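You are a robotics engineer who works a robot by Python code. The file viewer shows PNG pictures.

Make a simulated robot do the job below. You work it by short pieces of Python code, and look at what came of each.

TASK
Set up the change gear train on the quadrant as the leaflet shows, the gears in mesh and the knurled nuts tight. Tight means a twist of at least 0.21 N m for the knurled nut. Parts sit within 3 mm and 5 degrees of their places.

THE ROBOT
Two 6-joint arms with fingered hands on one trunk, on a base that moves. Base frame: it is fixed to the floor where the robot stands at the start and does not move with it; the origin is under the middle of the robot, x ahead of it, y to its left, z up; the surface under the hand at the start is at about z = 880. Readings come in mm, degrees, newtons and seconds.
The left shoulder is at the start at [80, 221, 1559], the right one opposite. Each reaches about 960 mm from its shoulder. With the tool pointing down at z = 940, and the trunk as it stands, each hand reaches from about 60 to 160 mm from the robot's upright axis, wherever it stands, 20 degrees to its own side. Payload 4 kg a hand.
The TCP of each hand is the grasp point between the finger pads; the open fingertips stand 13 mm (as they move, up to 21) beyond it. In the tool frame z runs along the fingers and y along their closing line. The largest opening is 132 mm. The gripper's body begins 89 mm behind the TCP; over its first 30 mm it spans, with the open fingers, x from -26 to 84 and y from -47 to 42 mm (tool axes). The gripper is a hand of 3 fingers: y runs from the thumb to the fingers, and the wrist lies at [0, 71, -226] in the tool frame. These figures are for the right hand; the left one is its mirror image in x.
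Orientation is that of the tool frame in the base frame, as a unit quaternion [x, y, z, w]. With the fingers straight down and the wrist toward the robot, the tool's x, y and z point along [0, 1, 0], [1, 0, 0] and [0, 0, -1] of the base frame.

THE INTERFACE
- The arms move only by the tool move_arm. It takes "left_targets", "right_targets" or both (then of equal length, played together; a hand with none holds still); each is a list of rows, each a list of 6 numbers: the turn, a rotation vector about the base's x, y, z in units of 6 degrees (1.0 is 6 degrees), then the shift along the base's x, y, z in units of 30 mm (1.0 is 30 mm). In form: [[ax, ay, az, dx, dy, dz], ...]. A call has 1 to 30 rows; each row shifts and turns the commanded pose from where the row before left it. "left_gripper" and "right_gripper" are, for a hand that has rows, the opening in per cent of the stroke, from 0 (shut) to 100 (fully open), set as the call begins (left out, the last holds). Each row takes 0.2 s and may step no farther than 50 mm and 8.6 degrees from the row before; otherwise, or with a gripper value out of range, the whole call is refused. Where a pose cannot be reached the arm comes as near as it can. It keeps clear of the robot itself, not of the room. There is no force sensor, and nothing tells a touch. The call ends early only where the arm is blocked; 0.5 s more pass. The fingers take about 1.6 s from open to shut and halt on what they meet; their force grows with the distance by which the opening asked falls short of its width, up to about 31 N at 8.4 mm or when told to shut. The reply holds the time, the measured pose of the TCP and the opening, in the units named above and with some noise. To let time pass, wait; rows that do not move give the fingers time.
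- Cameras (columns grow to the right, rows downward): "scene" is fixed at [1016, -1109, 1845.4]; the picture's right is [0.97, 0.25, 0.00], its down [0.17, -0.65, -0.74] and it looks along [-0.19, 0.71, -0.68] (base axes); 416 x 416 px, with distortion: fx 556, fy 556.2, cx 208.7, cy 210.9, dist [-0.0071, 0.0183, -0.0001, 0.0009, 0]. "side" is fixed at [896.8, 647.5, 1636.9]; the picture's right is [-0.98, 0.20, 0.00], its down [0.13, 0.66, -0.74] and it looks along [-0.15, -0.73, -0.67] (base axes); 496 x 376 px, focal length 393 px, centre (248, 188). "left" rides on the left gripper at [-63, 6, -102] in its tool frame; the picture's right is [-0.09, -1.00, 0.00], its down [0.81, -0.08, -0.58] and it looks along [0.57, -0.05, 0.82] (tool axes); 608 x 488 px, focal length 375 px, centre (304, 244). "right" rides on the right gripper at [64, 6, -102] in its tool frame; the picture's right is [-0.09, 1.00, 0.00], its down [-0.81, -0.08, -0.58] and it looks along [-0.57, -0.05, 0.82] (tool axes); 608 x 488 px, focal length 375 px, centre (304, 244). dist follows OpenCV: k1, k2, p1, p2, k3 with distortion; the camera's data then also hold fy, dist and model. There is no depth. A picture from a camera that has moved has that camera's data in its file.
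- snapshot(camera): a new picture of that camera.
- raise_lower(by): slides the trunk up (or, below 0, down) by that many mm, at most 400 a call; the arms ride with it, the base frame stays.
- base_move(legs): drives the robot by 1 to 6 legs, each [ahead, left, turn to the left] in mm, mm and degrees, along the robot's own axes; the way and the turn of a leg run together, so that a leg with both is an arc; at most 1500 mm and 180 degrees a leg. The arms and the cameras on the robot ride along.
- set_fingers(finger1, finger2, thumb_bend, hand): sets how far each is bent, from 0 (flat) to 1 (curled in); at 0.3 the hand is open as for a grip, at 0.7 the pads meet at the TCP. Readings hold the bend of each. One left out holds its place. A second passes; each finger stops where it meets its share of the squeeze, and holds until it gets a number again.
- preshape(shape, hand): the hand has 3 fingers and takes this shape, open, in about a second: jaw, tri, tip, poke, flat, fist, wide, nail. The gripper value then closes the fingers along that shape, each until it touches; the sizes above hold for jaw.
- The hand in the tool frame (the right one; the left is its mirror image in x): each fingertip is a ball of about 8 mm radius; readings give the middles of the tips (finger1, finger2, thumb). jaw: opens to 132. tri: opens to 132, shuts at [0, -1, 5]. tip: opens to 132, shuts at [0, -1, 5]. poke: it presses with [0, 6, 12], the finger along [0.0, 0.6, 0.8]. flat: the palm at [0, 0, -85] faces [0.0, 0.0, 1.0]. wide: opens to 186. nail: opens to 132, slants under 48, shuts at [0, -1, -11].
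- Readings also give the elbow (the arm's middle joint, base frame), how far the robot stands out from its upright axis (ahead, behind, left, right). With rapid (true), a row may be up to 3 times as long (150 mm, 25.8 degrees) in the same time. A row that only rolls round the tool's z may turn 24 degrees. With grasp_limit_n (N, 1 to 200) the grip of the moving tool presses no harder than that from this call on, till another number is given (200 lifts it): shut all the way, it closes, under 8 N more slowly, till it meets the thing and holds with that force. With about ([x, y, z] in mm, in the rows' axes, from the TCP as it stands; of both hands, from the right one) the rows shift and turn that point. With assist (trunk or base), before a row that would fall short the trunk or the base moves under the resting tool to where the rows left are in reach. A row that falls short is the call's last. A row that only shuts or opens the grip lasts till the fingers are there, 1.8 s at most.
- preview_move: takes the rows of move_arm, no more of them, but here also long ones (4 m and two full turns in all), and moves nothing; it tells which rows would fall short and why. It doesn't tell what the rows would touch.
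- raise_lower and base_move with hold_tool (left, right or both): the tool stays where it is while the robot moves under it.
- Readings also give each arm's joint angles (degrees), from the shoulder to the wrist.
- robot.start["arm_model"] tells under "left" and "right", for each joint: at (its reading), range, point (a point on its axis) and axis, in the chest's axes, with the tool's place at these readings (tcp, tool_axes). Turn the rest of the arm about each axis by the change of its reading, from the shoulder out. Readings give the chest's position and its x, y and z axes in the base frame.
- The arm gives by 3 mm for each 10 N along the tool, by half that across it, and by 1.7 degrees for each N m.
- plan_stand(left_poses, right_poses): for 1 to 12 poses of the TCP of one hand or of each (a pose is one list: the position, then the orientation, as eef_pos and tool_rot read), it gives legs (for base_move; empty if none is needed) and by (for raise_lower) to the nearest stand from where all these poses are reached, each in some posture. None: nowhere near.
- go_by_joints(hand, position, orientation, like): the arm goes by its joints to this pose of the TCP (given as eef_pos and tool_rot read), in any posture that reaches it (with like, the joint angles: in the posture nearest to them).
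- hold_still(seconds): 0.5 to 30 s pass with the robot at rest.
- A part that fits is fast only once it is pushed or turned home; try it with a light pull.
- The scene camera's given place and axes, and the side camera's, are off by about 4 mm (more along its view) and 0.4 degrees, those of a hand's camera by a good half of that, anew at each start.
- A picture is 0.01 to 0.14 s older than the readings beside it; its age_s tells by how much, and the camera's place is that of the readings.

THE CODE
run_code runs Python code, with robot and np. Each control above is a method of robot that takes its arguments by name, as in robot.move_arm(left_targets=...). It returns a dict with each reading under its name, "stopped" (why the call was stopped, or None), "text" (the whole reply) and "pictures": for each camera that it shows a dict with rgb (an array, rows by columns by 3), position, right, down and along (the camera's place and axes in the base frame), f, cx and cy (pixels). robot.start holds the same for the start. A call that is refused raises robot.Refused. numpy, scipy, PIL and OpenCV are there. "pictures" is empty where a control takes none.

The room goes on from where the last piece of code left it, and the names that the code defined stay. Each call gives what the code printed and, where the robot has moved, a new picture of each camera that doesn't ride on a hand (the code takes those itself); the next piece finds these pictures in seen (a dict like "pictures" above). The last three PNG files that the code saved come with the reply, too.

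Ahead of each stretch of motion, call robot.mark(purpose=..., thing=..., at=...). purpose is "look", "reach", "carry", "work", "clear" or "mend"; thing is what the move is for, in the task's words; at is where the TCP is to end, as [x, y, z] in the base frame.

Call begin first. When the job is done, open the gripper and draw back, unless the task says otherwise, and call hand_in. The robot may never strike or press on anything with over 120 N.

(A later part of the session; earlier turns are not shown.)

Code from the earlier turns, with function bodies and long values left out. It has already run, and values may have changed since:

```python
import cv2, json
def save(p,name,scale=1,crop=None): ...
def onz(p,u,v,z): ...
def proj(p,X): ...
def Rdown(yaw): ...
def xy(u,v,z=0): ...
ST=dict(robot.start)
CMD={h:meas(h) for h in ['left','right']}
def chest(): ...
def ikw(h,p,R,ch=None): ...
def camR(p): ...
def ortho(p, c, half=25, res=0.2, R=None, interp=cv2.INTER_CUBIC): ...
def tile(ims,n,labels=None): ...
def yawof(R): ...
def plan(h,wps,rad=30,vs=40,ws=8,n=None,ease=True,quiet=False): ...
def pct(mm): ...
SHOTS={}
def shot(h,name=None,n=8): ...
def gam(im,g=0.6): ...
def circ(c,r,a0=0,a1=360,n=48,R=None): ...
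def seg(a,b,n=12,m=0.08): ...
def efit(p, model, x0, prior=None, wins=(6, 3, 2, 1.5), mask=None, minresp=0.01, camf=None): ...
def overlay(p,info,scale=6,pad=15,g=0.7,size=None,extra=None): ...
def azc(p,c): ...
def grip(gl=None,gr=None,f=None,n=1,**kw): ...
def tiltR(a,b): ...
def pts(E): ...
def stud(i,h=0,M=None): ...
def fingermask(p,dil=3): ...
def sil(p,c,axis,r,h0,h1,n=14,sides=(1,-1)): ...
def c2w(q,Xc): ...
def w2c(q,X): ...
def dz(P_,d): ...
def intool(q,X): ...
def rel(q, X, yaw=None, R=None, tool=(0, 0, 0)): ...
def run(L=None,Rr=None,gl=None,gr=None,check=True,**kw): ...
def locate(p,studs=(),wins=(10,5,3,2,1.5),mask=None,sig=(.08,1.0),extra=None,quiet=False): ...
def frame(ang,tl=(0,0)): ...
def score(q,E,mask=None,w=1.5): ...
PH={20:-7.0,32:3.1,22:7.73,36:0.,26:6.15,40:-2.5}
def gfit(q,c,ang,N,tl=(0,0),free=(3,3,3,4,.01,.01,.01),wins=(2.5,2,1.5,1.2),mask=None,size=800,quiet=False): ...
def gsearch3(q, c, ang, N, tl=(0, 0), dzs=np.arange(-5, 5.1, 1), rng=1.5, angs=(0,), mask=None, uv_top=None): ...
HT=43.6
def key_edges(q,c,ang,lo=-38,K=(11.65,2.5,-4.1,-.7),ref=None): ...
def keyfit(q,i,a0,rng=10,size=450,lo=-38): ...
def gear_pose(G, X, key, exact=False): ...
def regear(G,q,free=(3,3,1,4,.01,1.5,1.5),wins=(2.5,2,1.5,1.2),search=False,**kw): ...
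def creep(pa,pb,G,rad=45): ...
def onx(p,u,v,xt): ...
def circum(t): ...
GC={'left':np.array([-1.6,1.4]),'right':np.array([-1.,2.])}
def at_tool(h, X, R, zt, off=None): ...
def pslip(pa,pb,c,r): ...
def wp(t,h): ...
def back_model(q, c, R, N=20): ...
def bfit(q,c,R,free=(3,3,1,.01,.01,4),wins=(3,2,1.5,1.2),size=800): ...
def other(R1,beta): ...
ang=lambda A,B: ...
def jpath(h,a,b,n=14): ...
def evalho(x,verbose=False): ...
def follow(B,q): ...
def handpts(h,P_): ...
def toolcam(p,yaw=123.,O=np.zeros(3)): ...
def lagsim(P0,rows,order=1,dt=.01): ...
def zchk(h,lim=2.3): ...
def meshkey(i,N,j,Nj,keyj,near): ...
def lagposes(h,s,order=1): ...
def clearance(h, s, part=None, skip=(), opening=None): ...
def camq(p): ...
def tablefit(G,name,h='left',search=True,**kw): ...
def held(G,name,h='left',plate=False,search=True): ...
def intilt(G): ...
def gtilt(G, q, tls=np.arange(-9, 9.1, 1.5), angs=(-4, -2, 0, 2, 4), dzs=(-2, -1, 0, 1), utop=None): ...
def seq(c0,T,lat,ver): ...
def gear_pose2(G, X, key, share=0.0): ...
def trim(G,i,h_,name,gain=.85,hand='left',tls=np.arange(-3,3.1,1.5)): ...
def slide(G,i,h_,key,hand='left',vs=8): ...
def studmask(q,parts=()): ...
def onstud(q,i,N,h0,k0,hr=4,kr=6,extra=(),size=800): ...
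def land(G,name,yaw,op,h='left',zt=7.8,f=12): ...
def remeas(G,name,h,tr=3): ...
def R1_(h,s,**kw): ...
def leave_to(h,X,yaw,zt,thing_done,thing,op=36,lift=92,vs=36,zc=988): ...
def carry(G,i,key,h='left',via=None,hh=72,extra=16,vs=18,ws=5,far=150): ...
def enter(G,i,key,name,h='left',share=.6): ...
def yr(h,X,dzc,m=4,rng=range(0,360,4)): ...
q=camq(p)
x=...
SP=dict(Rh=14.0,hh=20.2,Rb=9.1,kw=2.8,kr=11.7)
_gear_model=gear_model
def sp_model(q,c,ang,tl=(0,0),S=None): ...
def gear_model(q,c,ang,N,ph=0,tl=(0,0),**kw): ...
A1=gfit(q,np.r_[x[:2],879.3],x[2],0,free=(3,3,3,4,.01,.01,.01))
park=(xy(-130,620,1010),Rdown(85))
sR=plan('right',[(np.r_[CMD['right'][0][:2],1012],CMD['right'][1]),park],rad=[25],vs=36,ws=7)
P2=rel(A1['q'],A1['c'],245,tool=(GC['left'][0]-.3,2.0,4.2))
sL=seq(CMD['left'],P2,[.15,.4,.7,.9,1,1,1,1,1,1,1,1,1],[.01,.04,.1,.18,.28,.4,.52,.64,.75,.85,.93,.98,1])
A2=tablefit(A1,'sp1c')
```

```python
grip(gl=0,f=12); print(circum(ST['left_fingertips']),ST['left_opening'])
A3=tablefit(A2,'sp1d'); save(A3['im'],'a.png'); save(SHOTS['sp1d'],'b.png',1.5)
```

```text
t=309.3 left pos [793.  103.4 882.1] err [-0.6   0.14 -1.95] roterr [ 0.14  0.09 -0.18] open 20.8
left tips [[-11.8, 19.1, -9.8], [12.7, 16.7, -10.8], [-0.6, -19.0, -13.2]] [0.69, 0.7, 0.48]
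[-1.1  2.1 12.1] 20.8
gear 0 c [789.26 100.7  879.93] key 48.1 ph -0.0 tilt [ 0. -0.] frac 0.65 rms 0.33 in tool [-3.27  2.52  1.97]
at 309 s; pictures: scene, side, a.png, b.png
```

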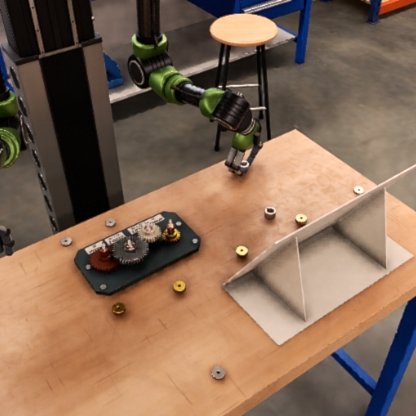

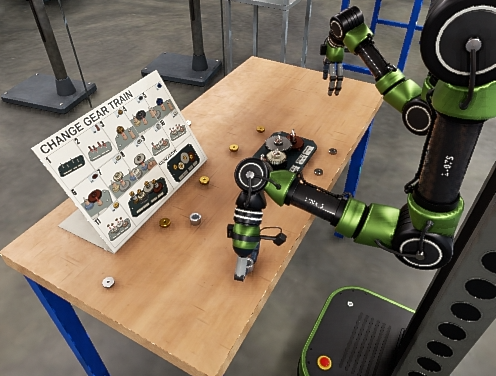

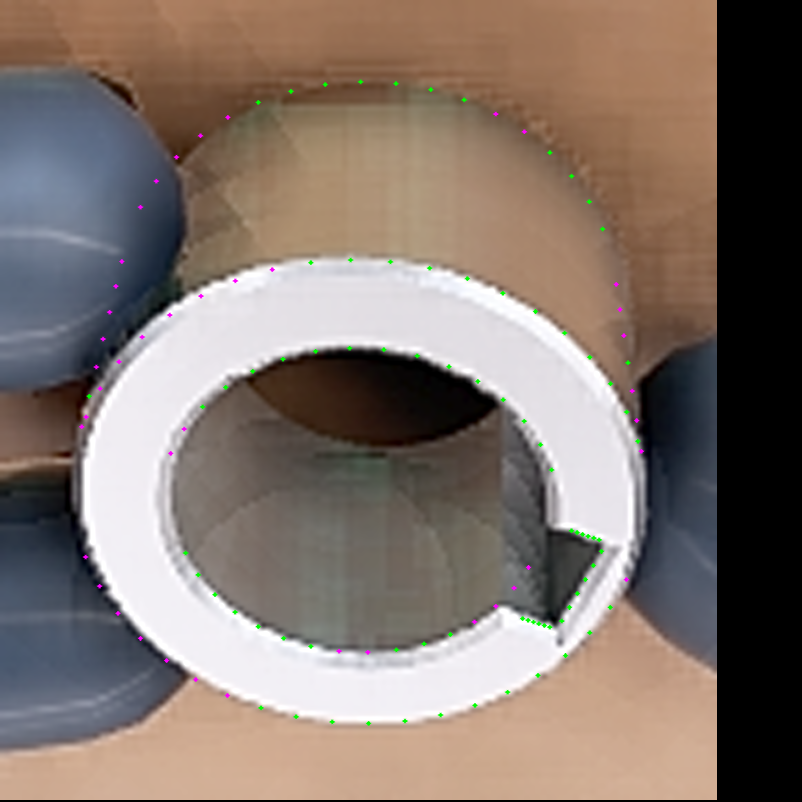

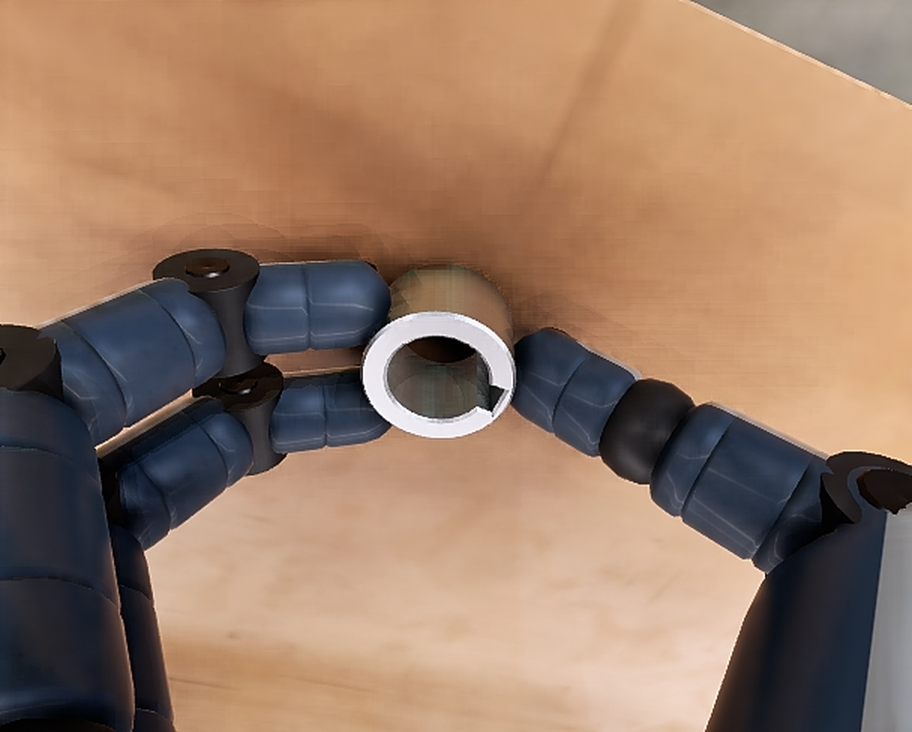

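```python
_sp0=sp_model
def sp_model(q,c,ang,tl=(0,0),S=None):
    E=_sp0(q,c,ang,tl,S); R=frame(ang,tl); a=azc(q,c)-ang
    return E+[circ(c+R[:,2]*.6,SP['Rb'],a+150,a+210,10,R)+(0,)]
A4=gtilt(A3,A3['q'],tls=np.arange(-9,9.1,1.5),dzs=(-1,0,1)); print(intilt(A4)); save(A4['im'],'a.png')
```

```text
gear 0 c [789.58 101.31 880.01] key 49.5 ph 0.0 tilt [ 1.82 -1.24] frac 0.76 rms 0.33 in tool [-3.23  1.83  1.9 ]
finger side z 2.62 thumb side z 1.10 x-tilt -0.4
at 309 s; pictures: a.png
```

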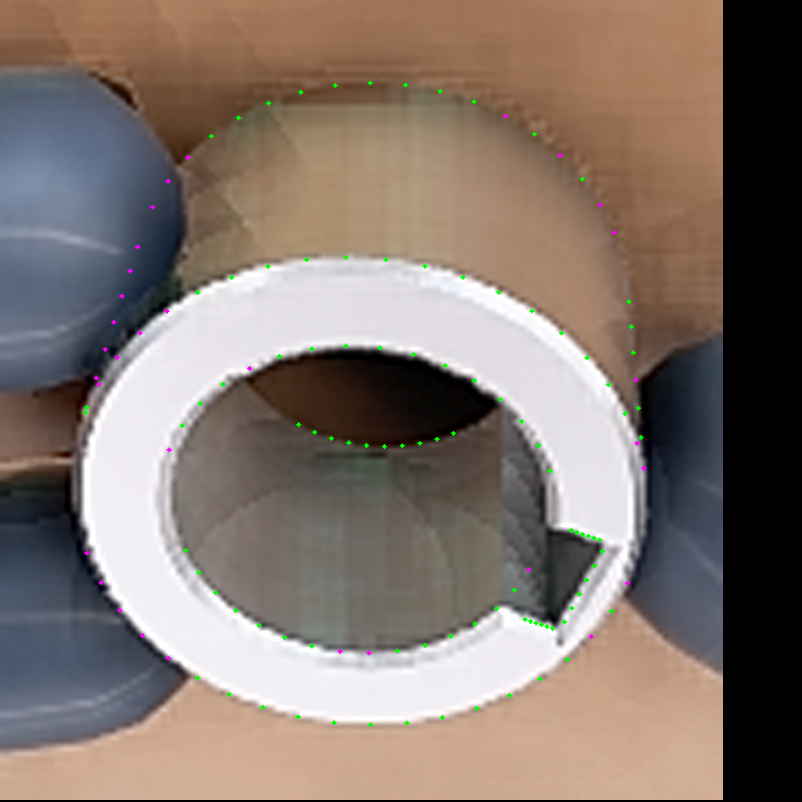

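```python
robot.mark(purpose='carry',thing='first keyed spacer onto the spindle',at=[float(v) for v in stud(0,25)])
carry(A4,0,295,h='left',vs=24,ws=6)
A5=remeas(A4,'sp1e','left',4.5); q=A5['q']; print(intilt(A5),'off',A5['c']-stud(0,72))
k0,im0=keyfit(q,0,294); save(A5['im'],'a.png'); save(q,'b.png',1.5); save(im0,'c.png')
```

```text
left rows 22 min margin 10.2 max joint step 4.4
yaw 130.5
left clearance {'tips': np.float64(17.0), 'part': np.float64(16.5)}
t=314.2 left pos [ 682.2 -224.8  964.4] err [ 0.39 -1.36 -4.06] roterr [-0.25 -0.15  0.25] open 19.6
gear 0 c [ 682.79 -221.81  964.62] key -69.6 ph -0.0 tilt [-0.49  0.21] frac 0.68 rms 0.24 in tool [-3.13  1.1   1.93]
finger side z 2.29 thumb side z 1.52 x-tilt -0.6 off [-1.47 -0.88 -1.99]
key 0 299.5 299.9 score 11.1 7.6 frac 0.59
at 314 s; pictures: scene, side, a.png, b.png, c.png
```

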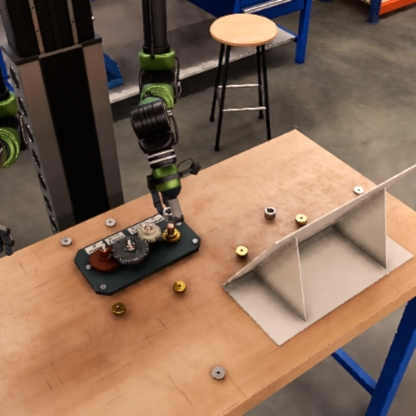

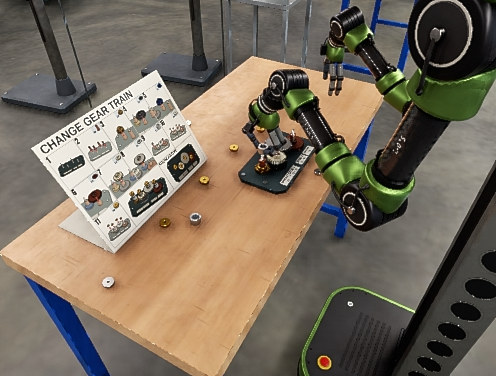

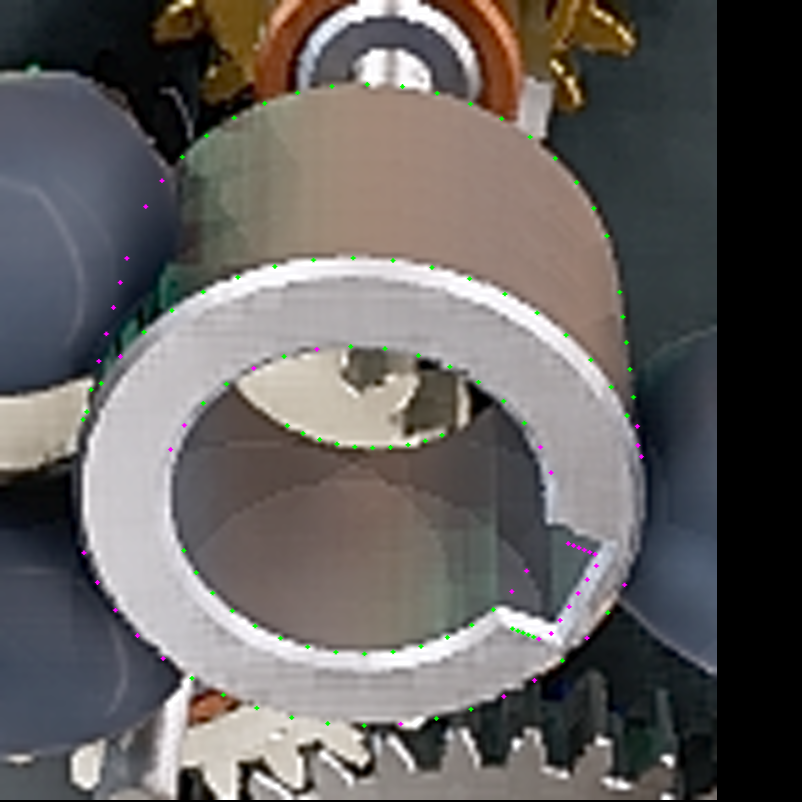

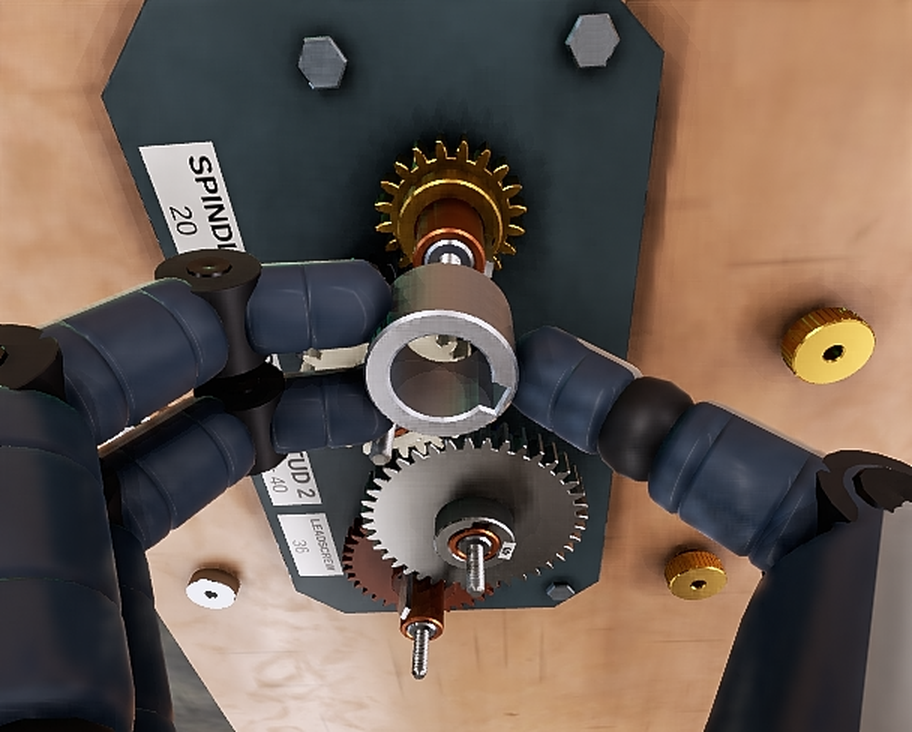

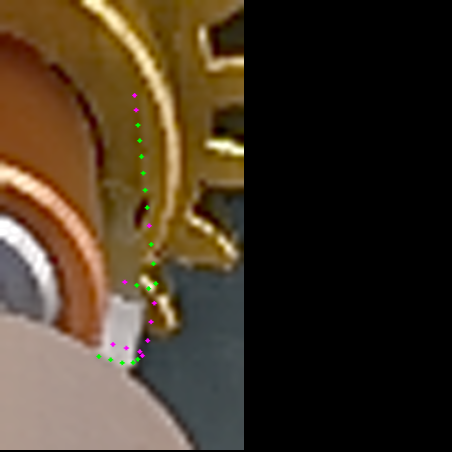

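```python
ims=[]
for a in (288,291,294,297):
    u=proj(q,pts(key_edges(q,stud(0,HT),a,-20))); 
    lo=np.array([305,150]); im=cv2.resize(gam(q['rgb'][150:200,305:345],.7),None,fx=9,fy=9,interpolation=cv2.INTER_CUBIC)
    for w in u: cv2.circle(im,tuple(((w-lo+.5)*9).round().astype(int)),2,(0,255,0),-1)
    ims.append(im)
save(tile(ims,4,['288','291','294','297']),'a.png')
Gx=onstud(q,0,20,2.7,295,hr=1.5,kr=7); save(Gx['im'],'b.png')
```

```text
g20 on s0 h 2.4 key 294.8 off [-0.63 -0.11] tilt [ 0.15 -0.23] frac 0.58 in tool [-4.11  0.11 69.53]
at 314 s; pictures: a.png, b.png
```

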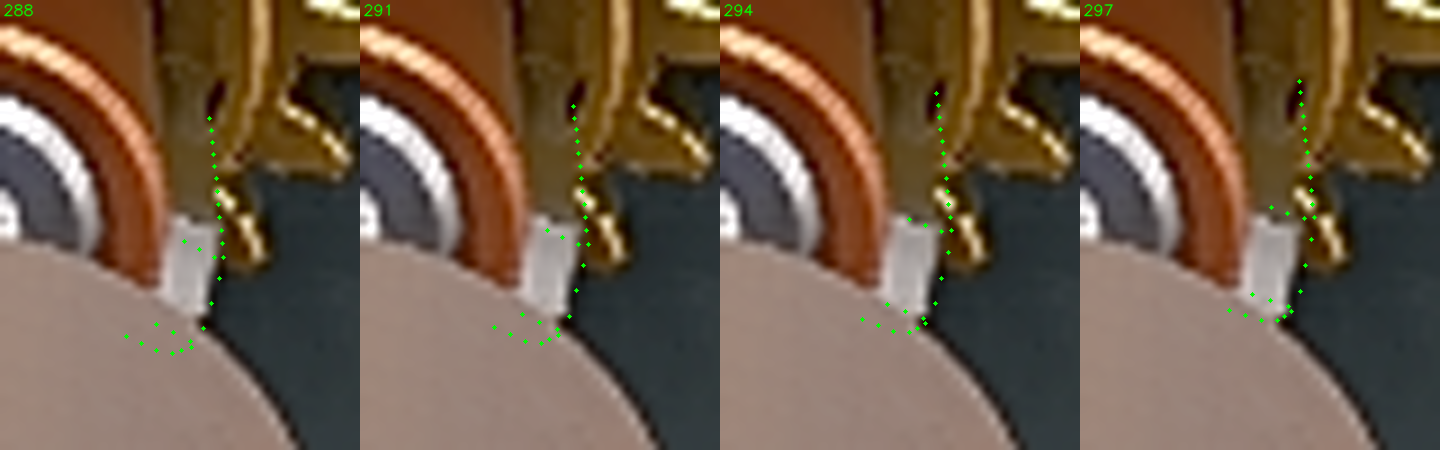

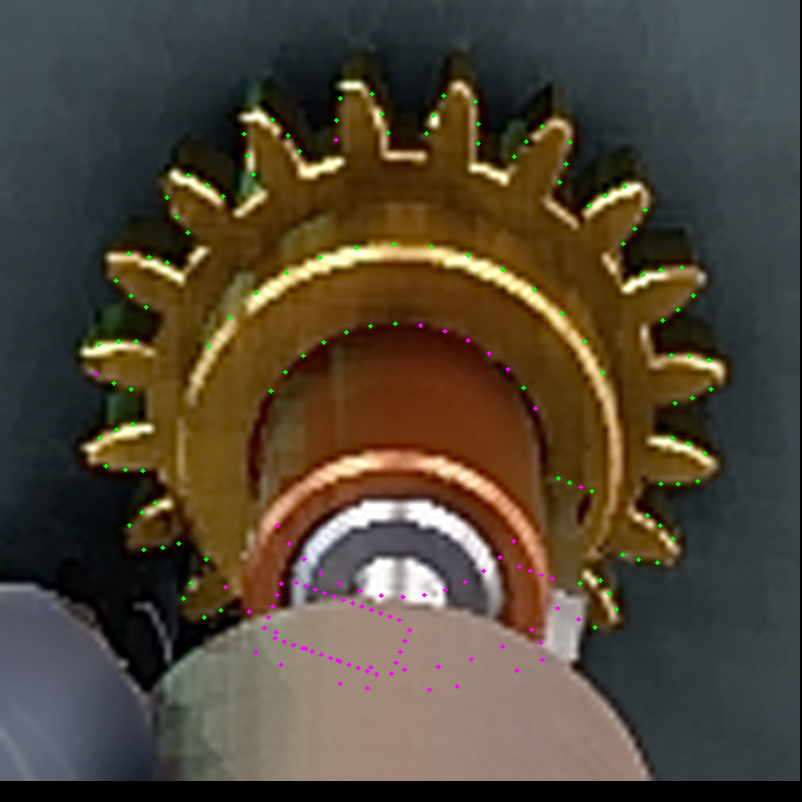

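```python
_remeas=remeas
def sp_remeas(G,name,h,tr=3):
    q=locate(shot(h,name),quiet=True); qa=G['q']; M=camR(q)@camR(qa).T; R0=M@frame(G['ang'],G['tl']); c=c2w(q,w2c(qa,G['c']))
    a=R0[:,2]; tl=np.degrees([-a[1],a[0]]); R2=tiltR(*tl).T@R0; ang=np.degrees(np.arctan2(R2[1,0],R2[0,0]))%360
    m=fingermask(q,3)
    best=max([(score(q,sp_model(q,c+[dx,dy,0],ang,tl),m),dx,dy) for dx in np.arange(-1.5,1.6,.5) for dy in np.arange(-1.5,1.6,.5)]); c=c+[best[1],best[2],0]
    def mod(x): E=sp_model(q,x[:3],ang,x[3:5]); return E[:5]+E[8:]
    x,inf=efit(q,mod,np.r_[c,tl],prior=np.array([2,2,1,2,2.]),wins=(2,1.5,1.2),mask=m)
    inf2=dict(u=proj(q,pts(sp_model(q,x[:3],ang,x[3:5])[5:8])))
    print('spacer c',x[:3],'key',round(ang,1),'tilt',x[3:5],'frac',round(inf['frac'],2),'in tool',intool(q,x[:3]))
    return dict(c=x[:3],ang=ang,ph=0,tl=x[3:5],N=0,q=q,inf=inf,im=overlay(q,inf,size=800,pad=14,extra=inf2['u']))
def remeas(G,name,h,tr=3): return sp_remeas(G,name,h) if G['N']==0 else _remeas(G,name,h,tr)
def trim(G,i,h_,name,gain=.85,hand='left'):
    e=G['c']-stud(i,h_); R1_(hand,[(CMD[hand][0]-e*[gain,gain,1],CMD[hand][1])]); G2=remeas(G,name,hand); print('off',G2['c']-stud(i,h_)); return G2
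A5['ang']=294.3
A6=enter(A5,0,295,'sp1f',h='left'); save(A6['im'],'a.png'); save(A6['q'],'b.png',1.5)
```

```text
t=315.7 left pos [ 682.9 -225.5  943.7] err [ 0.11 -2.61 -2.04] roterr [-0.07  0.34  0.13] open 19.6
spacer c [ 683.63 -221.63  942.19] key 294.8 tilt [-0.37  0.03] frac 0.66 in tool [-2.88  1.66  1.82]
finger side z 2.12 thumb side z 1.48 x-tilt -0.6 off [-0.63 -0.7   0.79]
t=316.8 left pos [ 682.5 -224.1  932.4] err [-0.61 -1.56 -2.25] roterr [-0.07  0.34  0.13] open 19.6
spacer c [ 684.04 -220.74  931.74] key 294.8 tilt [-0.67  0.14] frac 0.68 in tool [-2.73  1.68  1.82]
finger side z 2.17 thumb side z 1.42 x-tilt -0.9 off [-0.22  0.19  0.64]
at 317 s; pictures: scene, side, a.png, b.png
```

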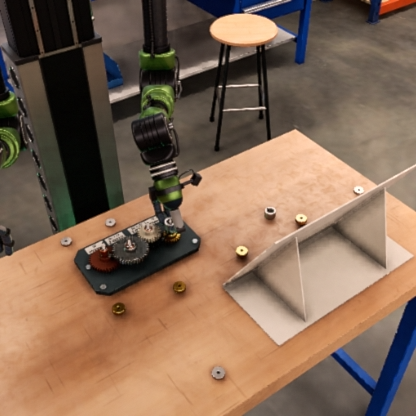

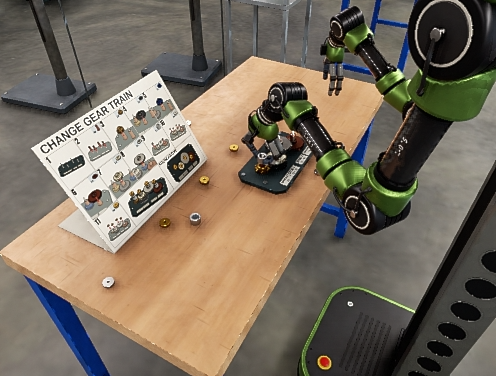

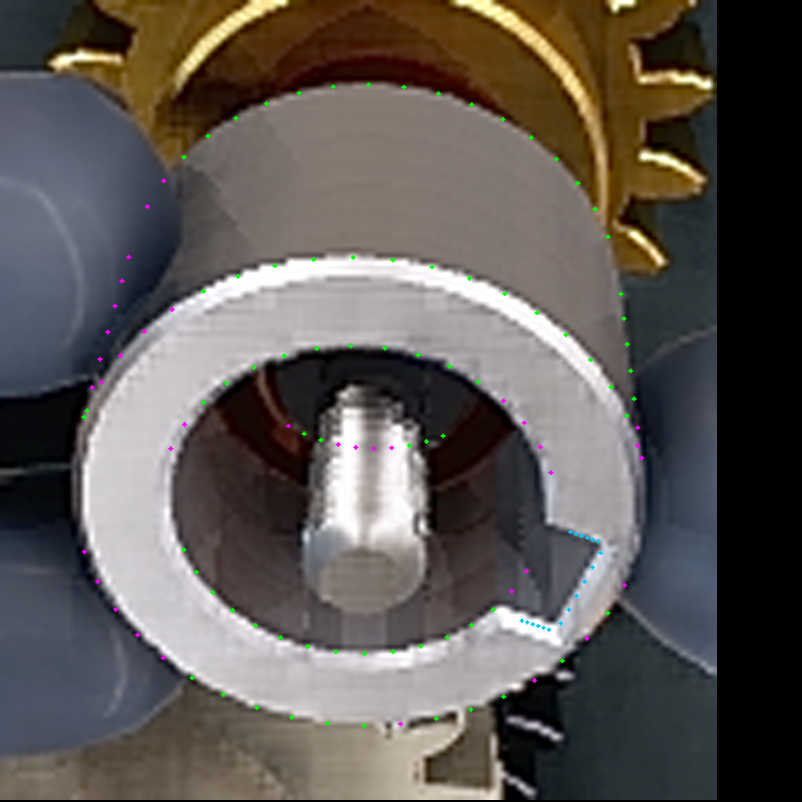

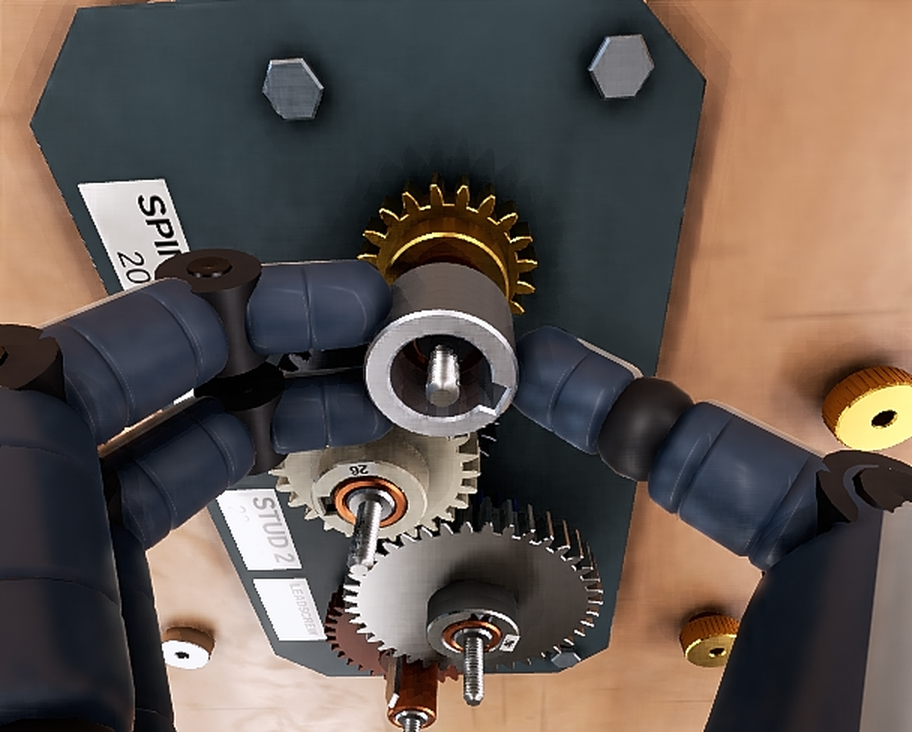

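```python
slide(A6,0,22.6,295,hand='left',vs=5)
A7=remeas(A6,'sp1g','left'); print(A7['c']-stud(0,0),ST['left_fingertips']); save(A7['im'],'a.png'); save(A7['q'],'b.png',1.5)
```

```text
t=318.5 left pos [ 682.2 -224.   918.2] err [-1.03 -1.36 -1.91] roterr [-0.07  0.34 -0.06] open 20.4
spacer c [ 683.83 -220.47  917.68] key 294.8 tilt [-0.38 -0.01] frac 0.63 in tool [-3.06  2.    1.02]
[-0.44  0.46 23.08] [[-12.2, 18.7, -11.0], [12.7, 16.7, -10.8], [0.3, -19.6, -11.1]]
at 318 s; pictures: scene, side, a.png, b.png
```

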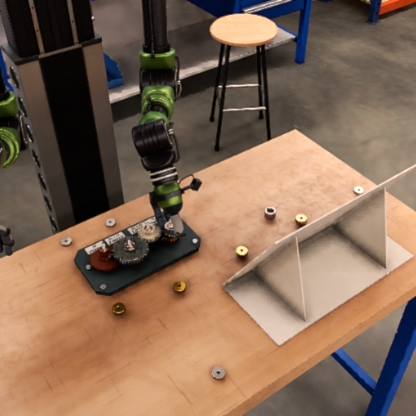

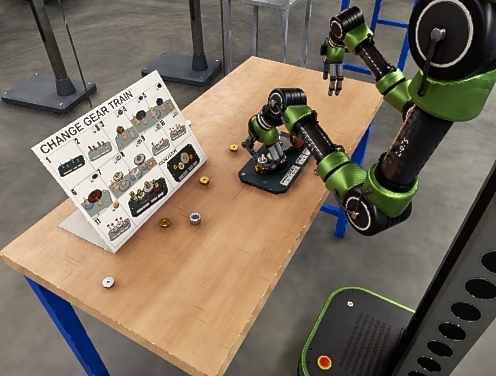

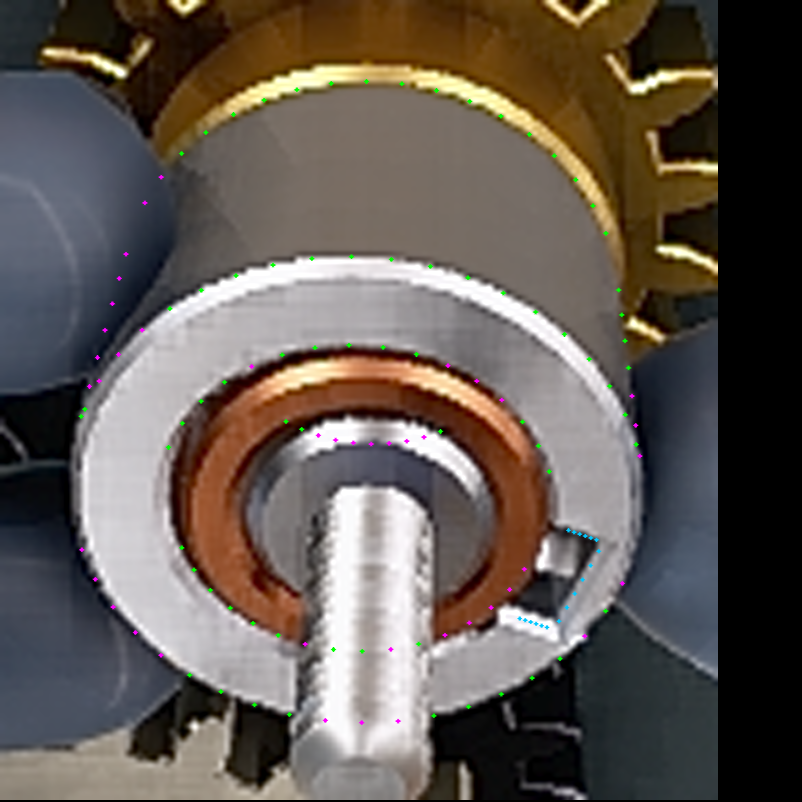

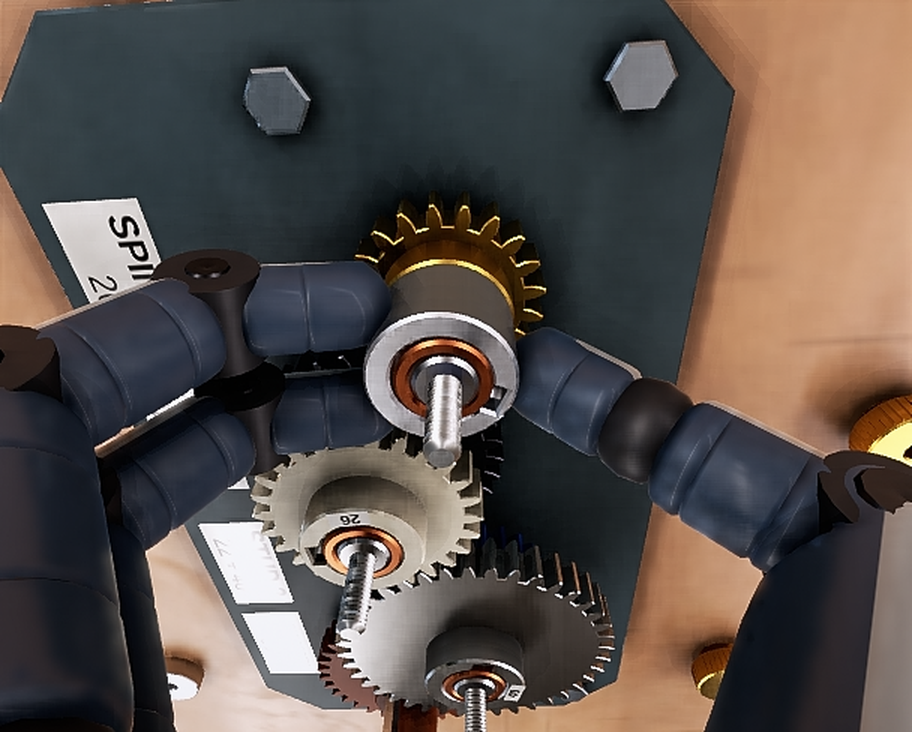

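```python
qq=A1['q']; c=onz(qq,207/1.5,623/1.5,899.5)-[0,0,20.2]; print(c)
best=max([(score(qq,sp_model(qq,c+[dx,dy,0],a)),dx,dy,a) for dx in np.arange(-2,2.1,1) for dy in np.arange(-2,2.1,1) for a in range(120,185,5)]); print(best)
B0=gfit(qq,c+[best[1],best[2],0],best[3],0,free=(3,3,.05,6,.01,.01,.01)); save(B0['im'],'a.png')
save(ortho(qq,B0['c']+[0,0,20],half=20,res=.08),'b.png')
print(yr('left',B0['c']+[0,0,5],0),yr('left',stud(3,25),0),yr('left',stud(3,90),0))
```

```text
[893.74 -67.81 879.3 ]
(np.float64(79.75397075377872), np.float64(1.0), np.float64(-2.0), 150)
gear 0 c [894.9  -70.21 879.3 ] key 148.8 ph -0.0 tilt [-0. -0.] frac 0.78 rms 0.31 in tool [178.45  92.86  55.4 ]
[(36, 132), (156, 252)] [(0, 84), (108, 204), (344, 356)] [(0, 84), (108, 188)]
at 318 s; pictures: a.png, b.png
```

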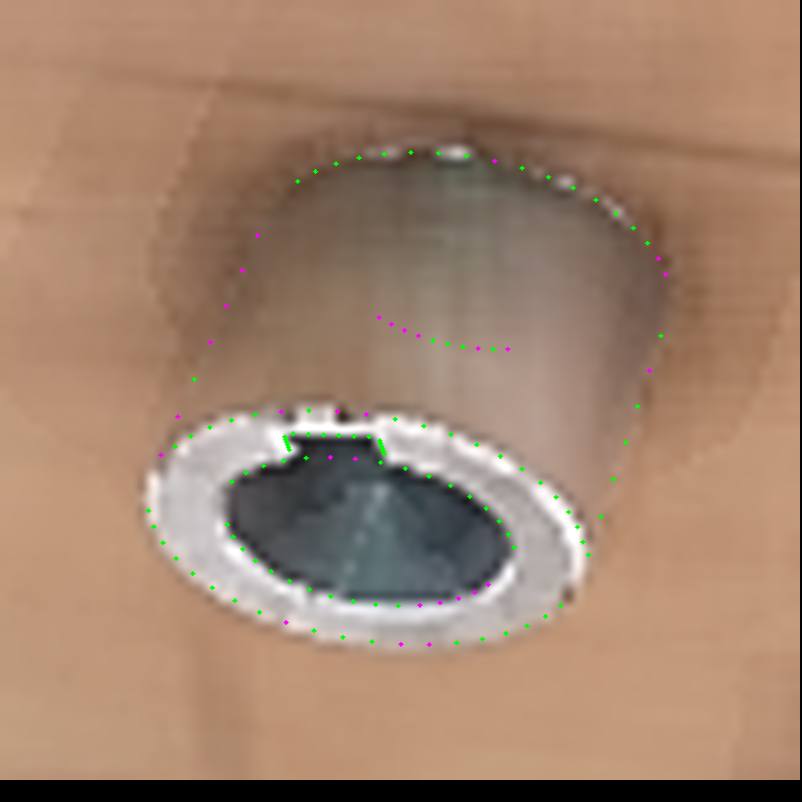

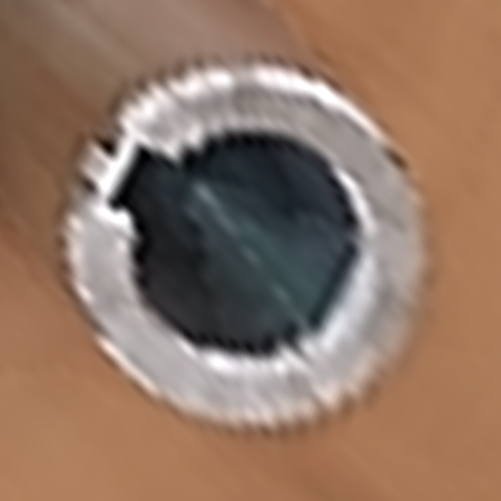

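```python
def leave2(h,X,yaw,zt,done,thing,op=38,vs=36,zc=988,ws=7,lift=1.0,hz=997):
    P1=at_tool(h,X,Rdown(yaw),zt)
    robot.mark(purpose='clear',thing=done,at=[float(x) for x in CMD[h][0]+[0,0,70]])
    R1_(h,[dz(CMD[h],lift)],**{'gl' if h=='left' else 'gr':pct(op)}); print(ST[h+'_opening'])
    robot.mark(purpose='reach',thing=thing,at=[float(x) for x in P1[0]])
    s=plan(h,[(np.r_[CMD[h][0][:2],max(CMD[h][0][2]+30,hz)],CMD[h][1]),(np.r_[P1[0][:2],zc],P1[1]),P1],rad=[22,45],vs=vs,ws=ws)
    assert clearance(h,s)>5
    R1_(h,s)
leave2('left',B0['c'],191.6,52,'first keyed spacer','second keyed spacer')
p=shot('left','sp2a'); q=camq(p)
c,a=gsearch3(q,B0['c'],B0['ang'],0,dzs=(0,),rng=4,angs=(-3,0,3),mask=fingermask(q))
B1=gfit(q,c,a,0,free=(3,3,3,4,.01,.01,.01)); save(B1['im'],'a.png'); save(p,'b.png',1.5)
```

```text
t=319.4 left pos [ 681.3 -223.   917.4] err [-1.93 -0.36 -3.71] roterr [-0.07  0.34 -0.06] open 34.1
34.1
left rows 14 min margin 13.8 max joint step 5.6
left clearance {'tips': np.float64(12.3)}
t=322.7 left pos [893.7 -70.8 928.1] err [-1.69 -0.31 -3.2 ] roterr [0.06 0.25 0.01] open 38.3
gear 0 c [894.57 -67.17 877.68] key 151.0 ph -0.0 tilt [-0. -0.] frac 0.77 rms 0.28 in tool [-3.35 -1.22 49.52]
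at 323 s; pictures: scene, side, a.png, b.png
```

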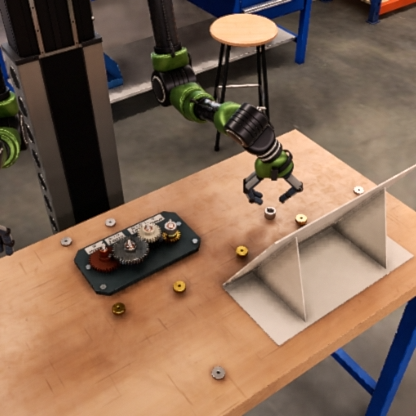

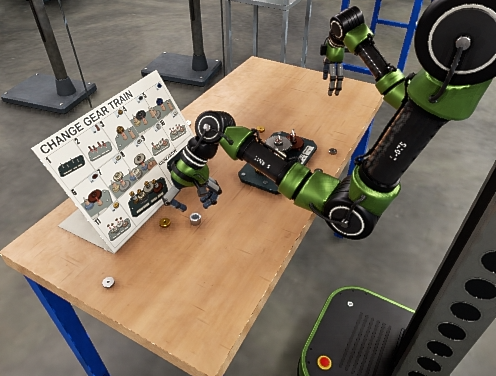

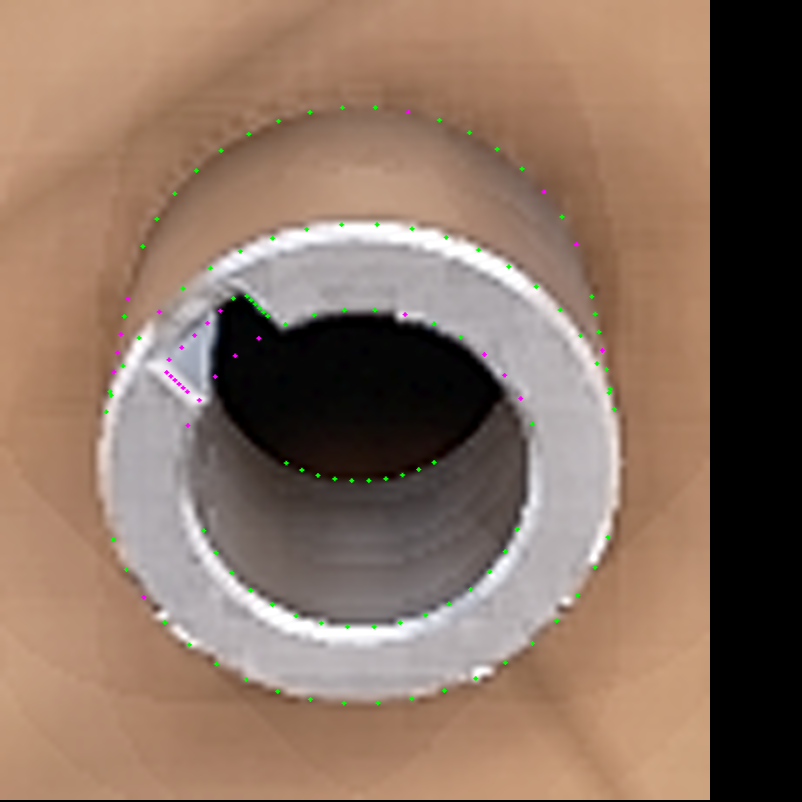

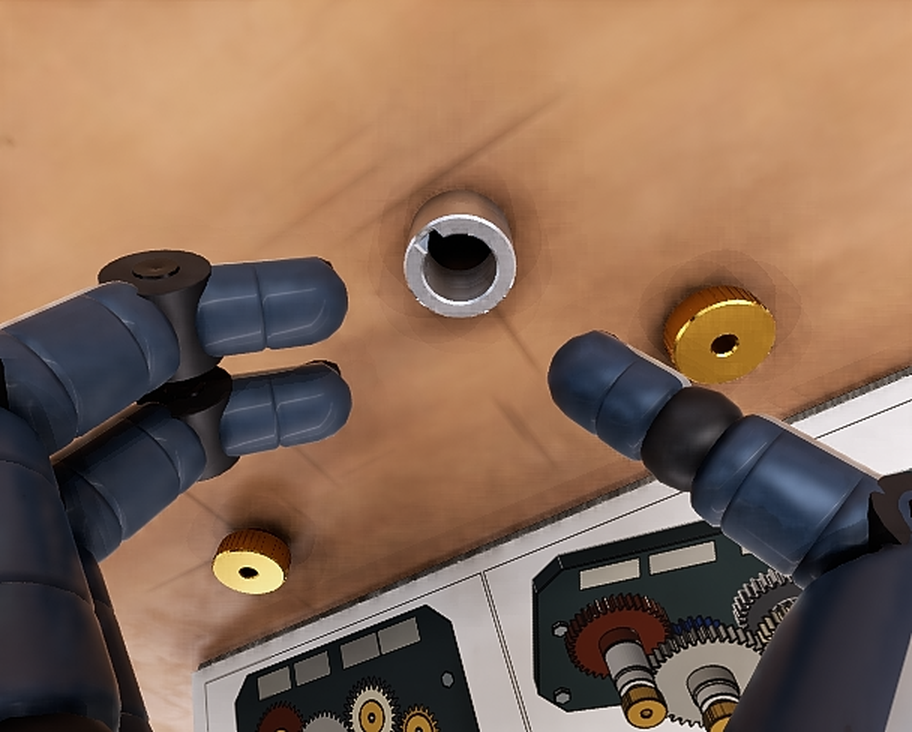

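```python
P2=rel(B1['q'],B1['c'],193.5,tool=(GC['left'][0]-.3,2.0,6.0)); s=seq(CMD['left'],P2,[.5,.9,1,1,1],[.15,.45,.72,.9,1]); run(s)
B2=tablefit(B1,'sp2b'); t=intool(B2['q'],B2['c']); save(B2['im'],'c.png')
if t[2]<8 and abs(t[1]-2)<2.6 and abs(t[0]-GC['left'][0])<2.6:
    grip(gl=0,f=12); print(circum(ST['left_fingertips']))
    p=shot('left','sp2c'); B3=gtilt(B2,camq(p),tls=np.arange(-6,6.1,1.5),dzs=(-1,0,1)); print(intilt(B3)); save(B3['im'],'a.png'); save(p,'b.png',1.5)
```

```text
t=324.1 left pos [897.1 -67.3 884.6] err [-1.2   1.05 -3.19] roterr [ 0.34 -0.12  0.06] open 38.3
gear 0 c [894.45 -66.98 878.53] key 150.3 ph 0.0 tilt [-0. -0.] frac 0.67 rms 0.29 in tool [-1.75  1.85  6.77]
t=325.7 left pos [897.1 -67.4 884.6] err [-1.2   0.95 -3.19] roterr [ 0.27 -0.21 -0.01] open 22.0
left tips [[-12.0, 19.2, -10.1], [12.1, 19.2, -11.3], [0.0, -17.5, -13.6]] [0.69, 0.69, 0.48]
[ 0.1  3.4 11.9]
gear 0 c [895.19 -67.23 879.84] key 151.8 ph 0.0 tilt [-0.6  -4.96] frac 0.52 rms 0.29 in tool [-1.3   1.09  5.46]
finger side z 7.01 thumb side z 3.75 x-tilt -1.7
at 326 s; pictures: scene, side, c.png, a.png, b.png
```

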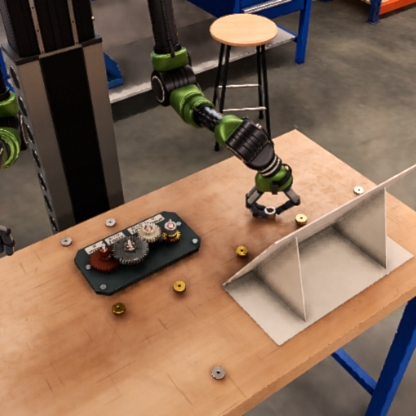

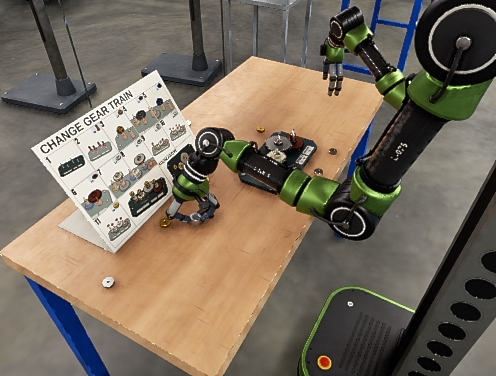

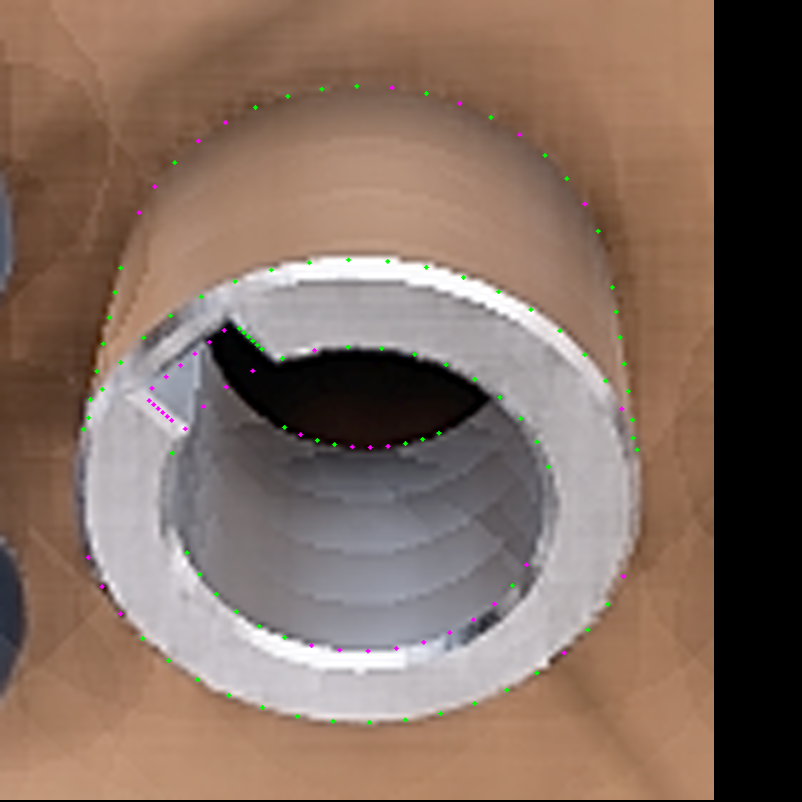

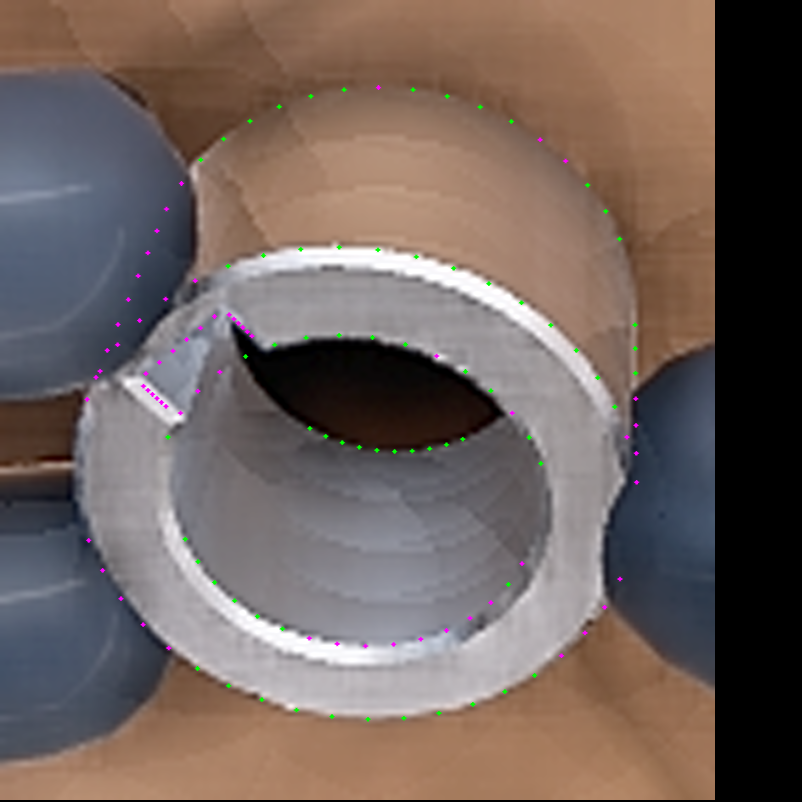

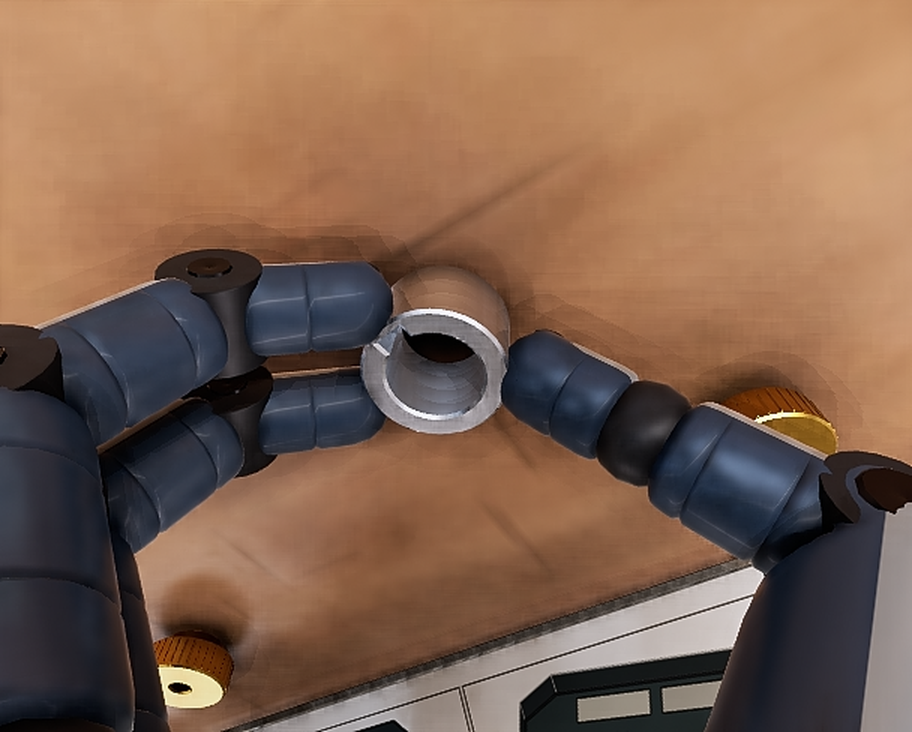

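```python
B3['ang']=151.0
robot.mark(purpose='carry',thing='second keyed spacer onto the leadscrew',at=[float(v) for v in stud(3,28)])
carry(B3,3,92.2,h='left',vs=24,ws=6,far=270)
q=locate(shot('left','sp2d'),quiet=True); B4=gtilt(B3,q,tls=np.arange(-6,6.1,1.5),dzs=(-1,0,1)); print(intilt(B4),'off',B4['c']-stud(3,72),ST['left_fingertips'])
k3,im3=keyfit(q,3,92); save(B4['im'],'a.png'); save(q,'b.png',1.5); save(im3,'c.png')
```

```text
left rows 22 min margin 23.7 max joint step 2.8
yaw 134.8
left clearance {'tips': np.float64(21.3), 'part': np.float64(13.1)}
t=331.4 left pos [ 559.4 -330.8  971.6] err [-0.9  -0.06 -0.41] roterr [0.   0.17 0.08] open 20.8
gear 0 c [ 558.33 -329.89  966.28] key 93.5 ph 0.0 tilt [-1.47  1.18] frac 0.61 rms 0.26 in tool [-0.32  0.98  5.38]
finger side z 6.07 thumb side z 4.62 x-tilt -2.6 off [-3.25 -0.02 -0.33] [[-12.4, 18.4, -11.0], [12.8, 17.2, -10.6], [-0.8, -18.7, -11.7]]
key 3 92.0 92.1 score 20.5 7.2 frac 0.85
at 331 s; pictures: scene, side, a.png, b.png, c.png
```

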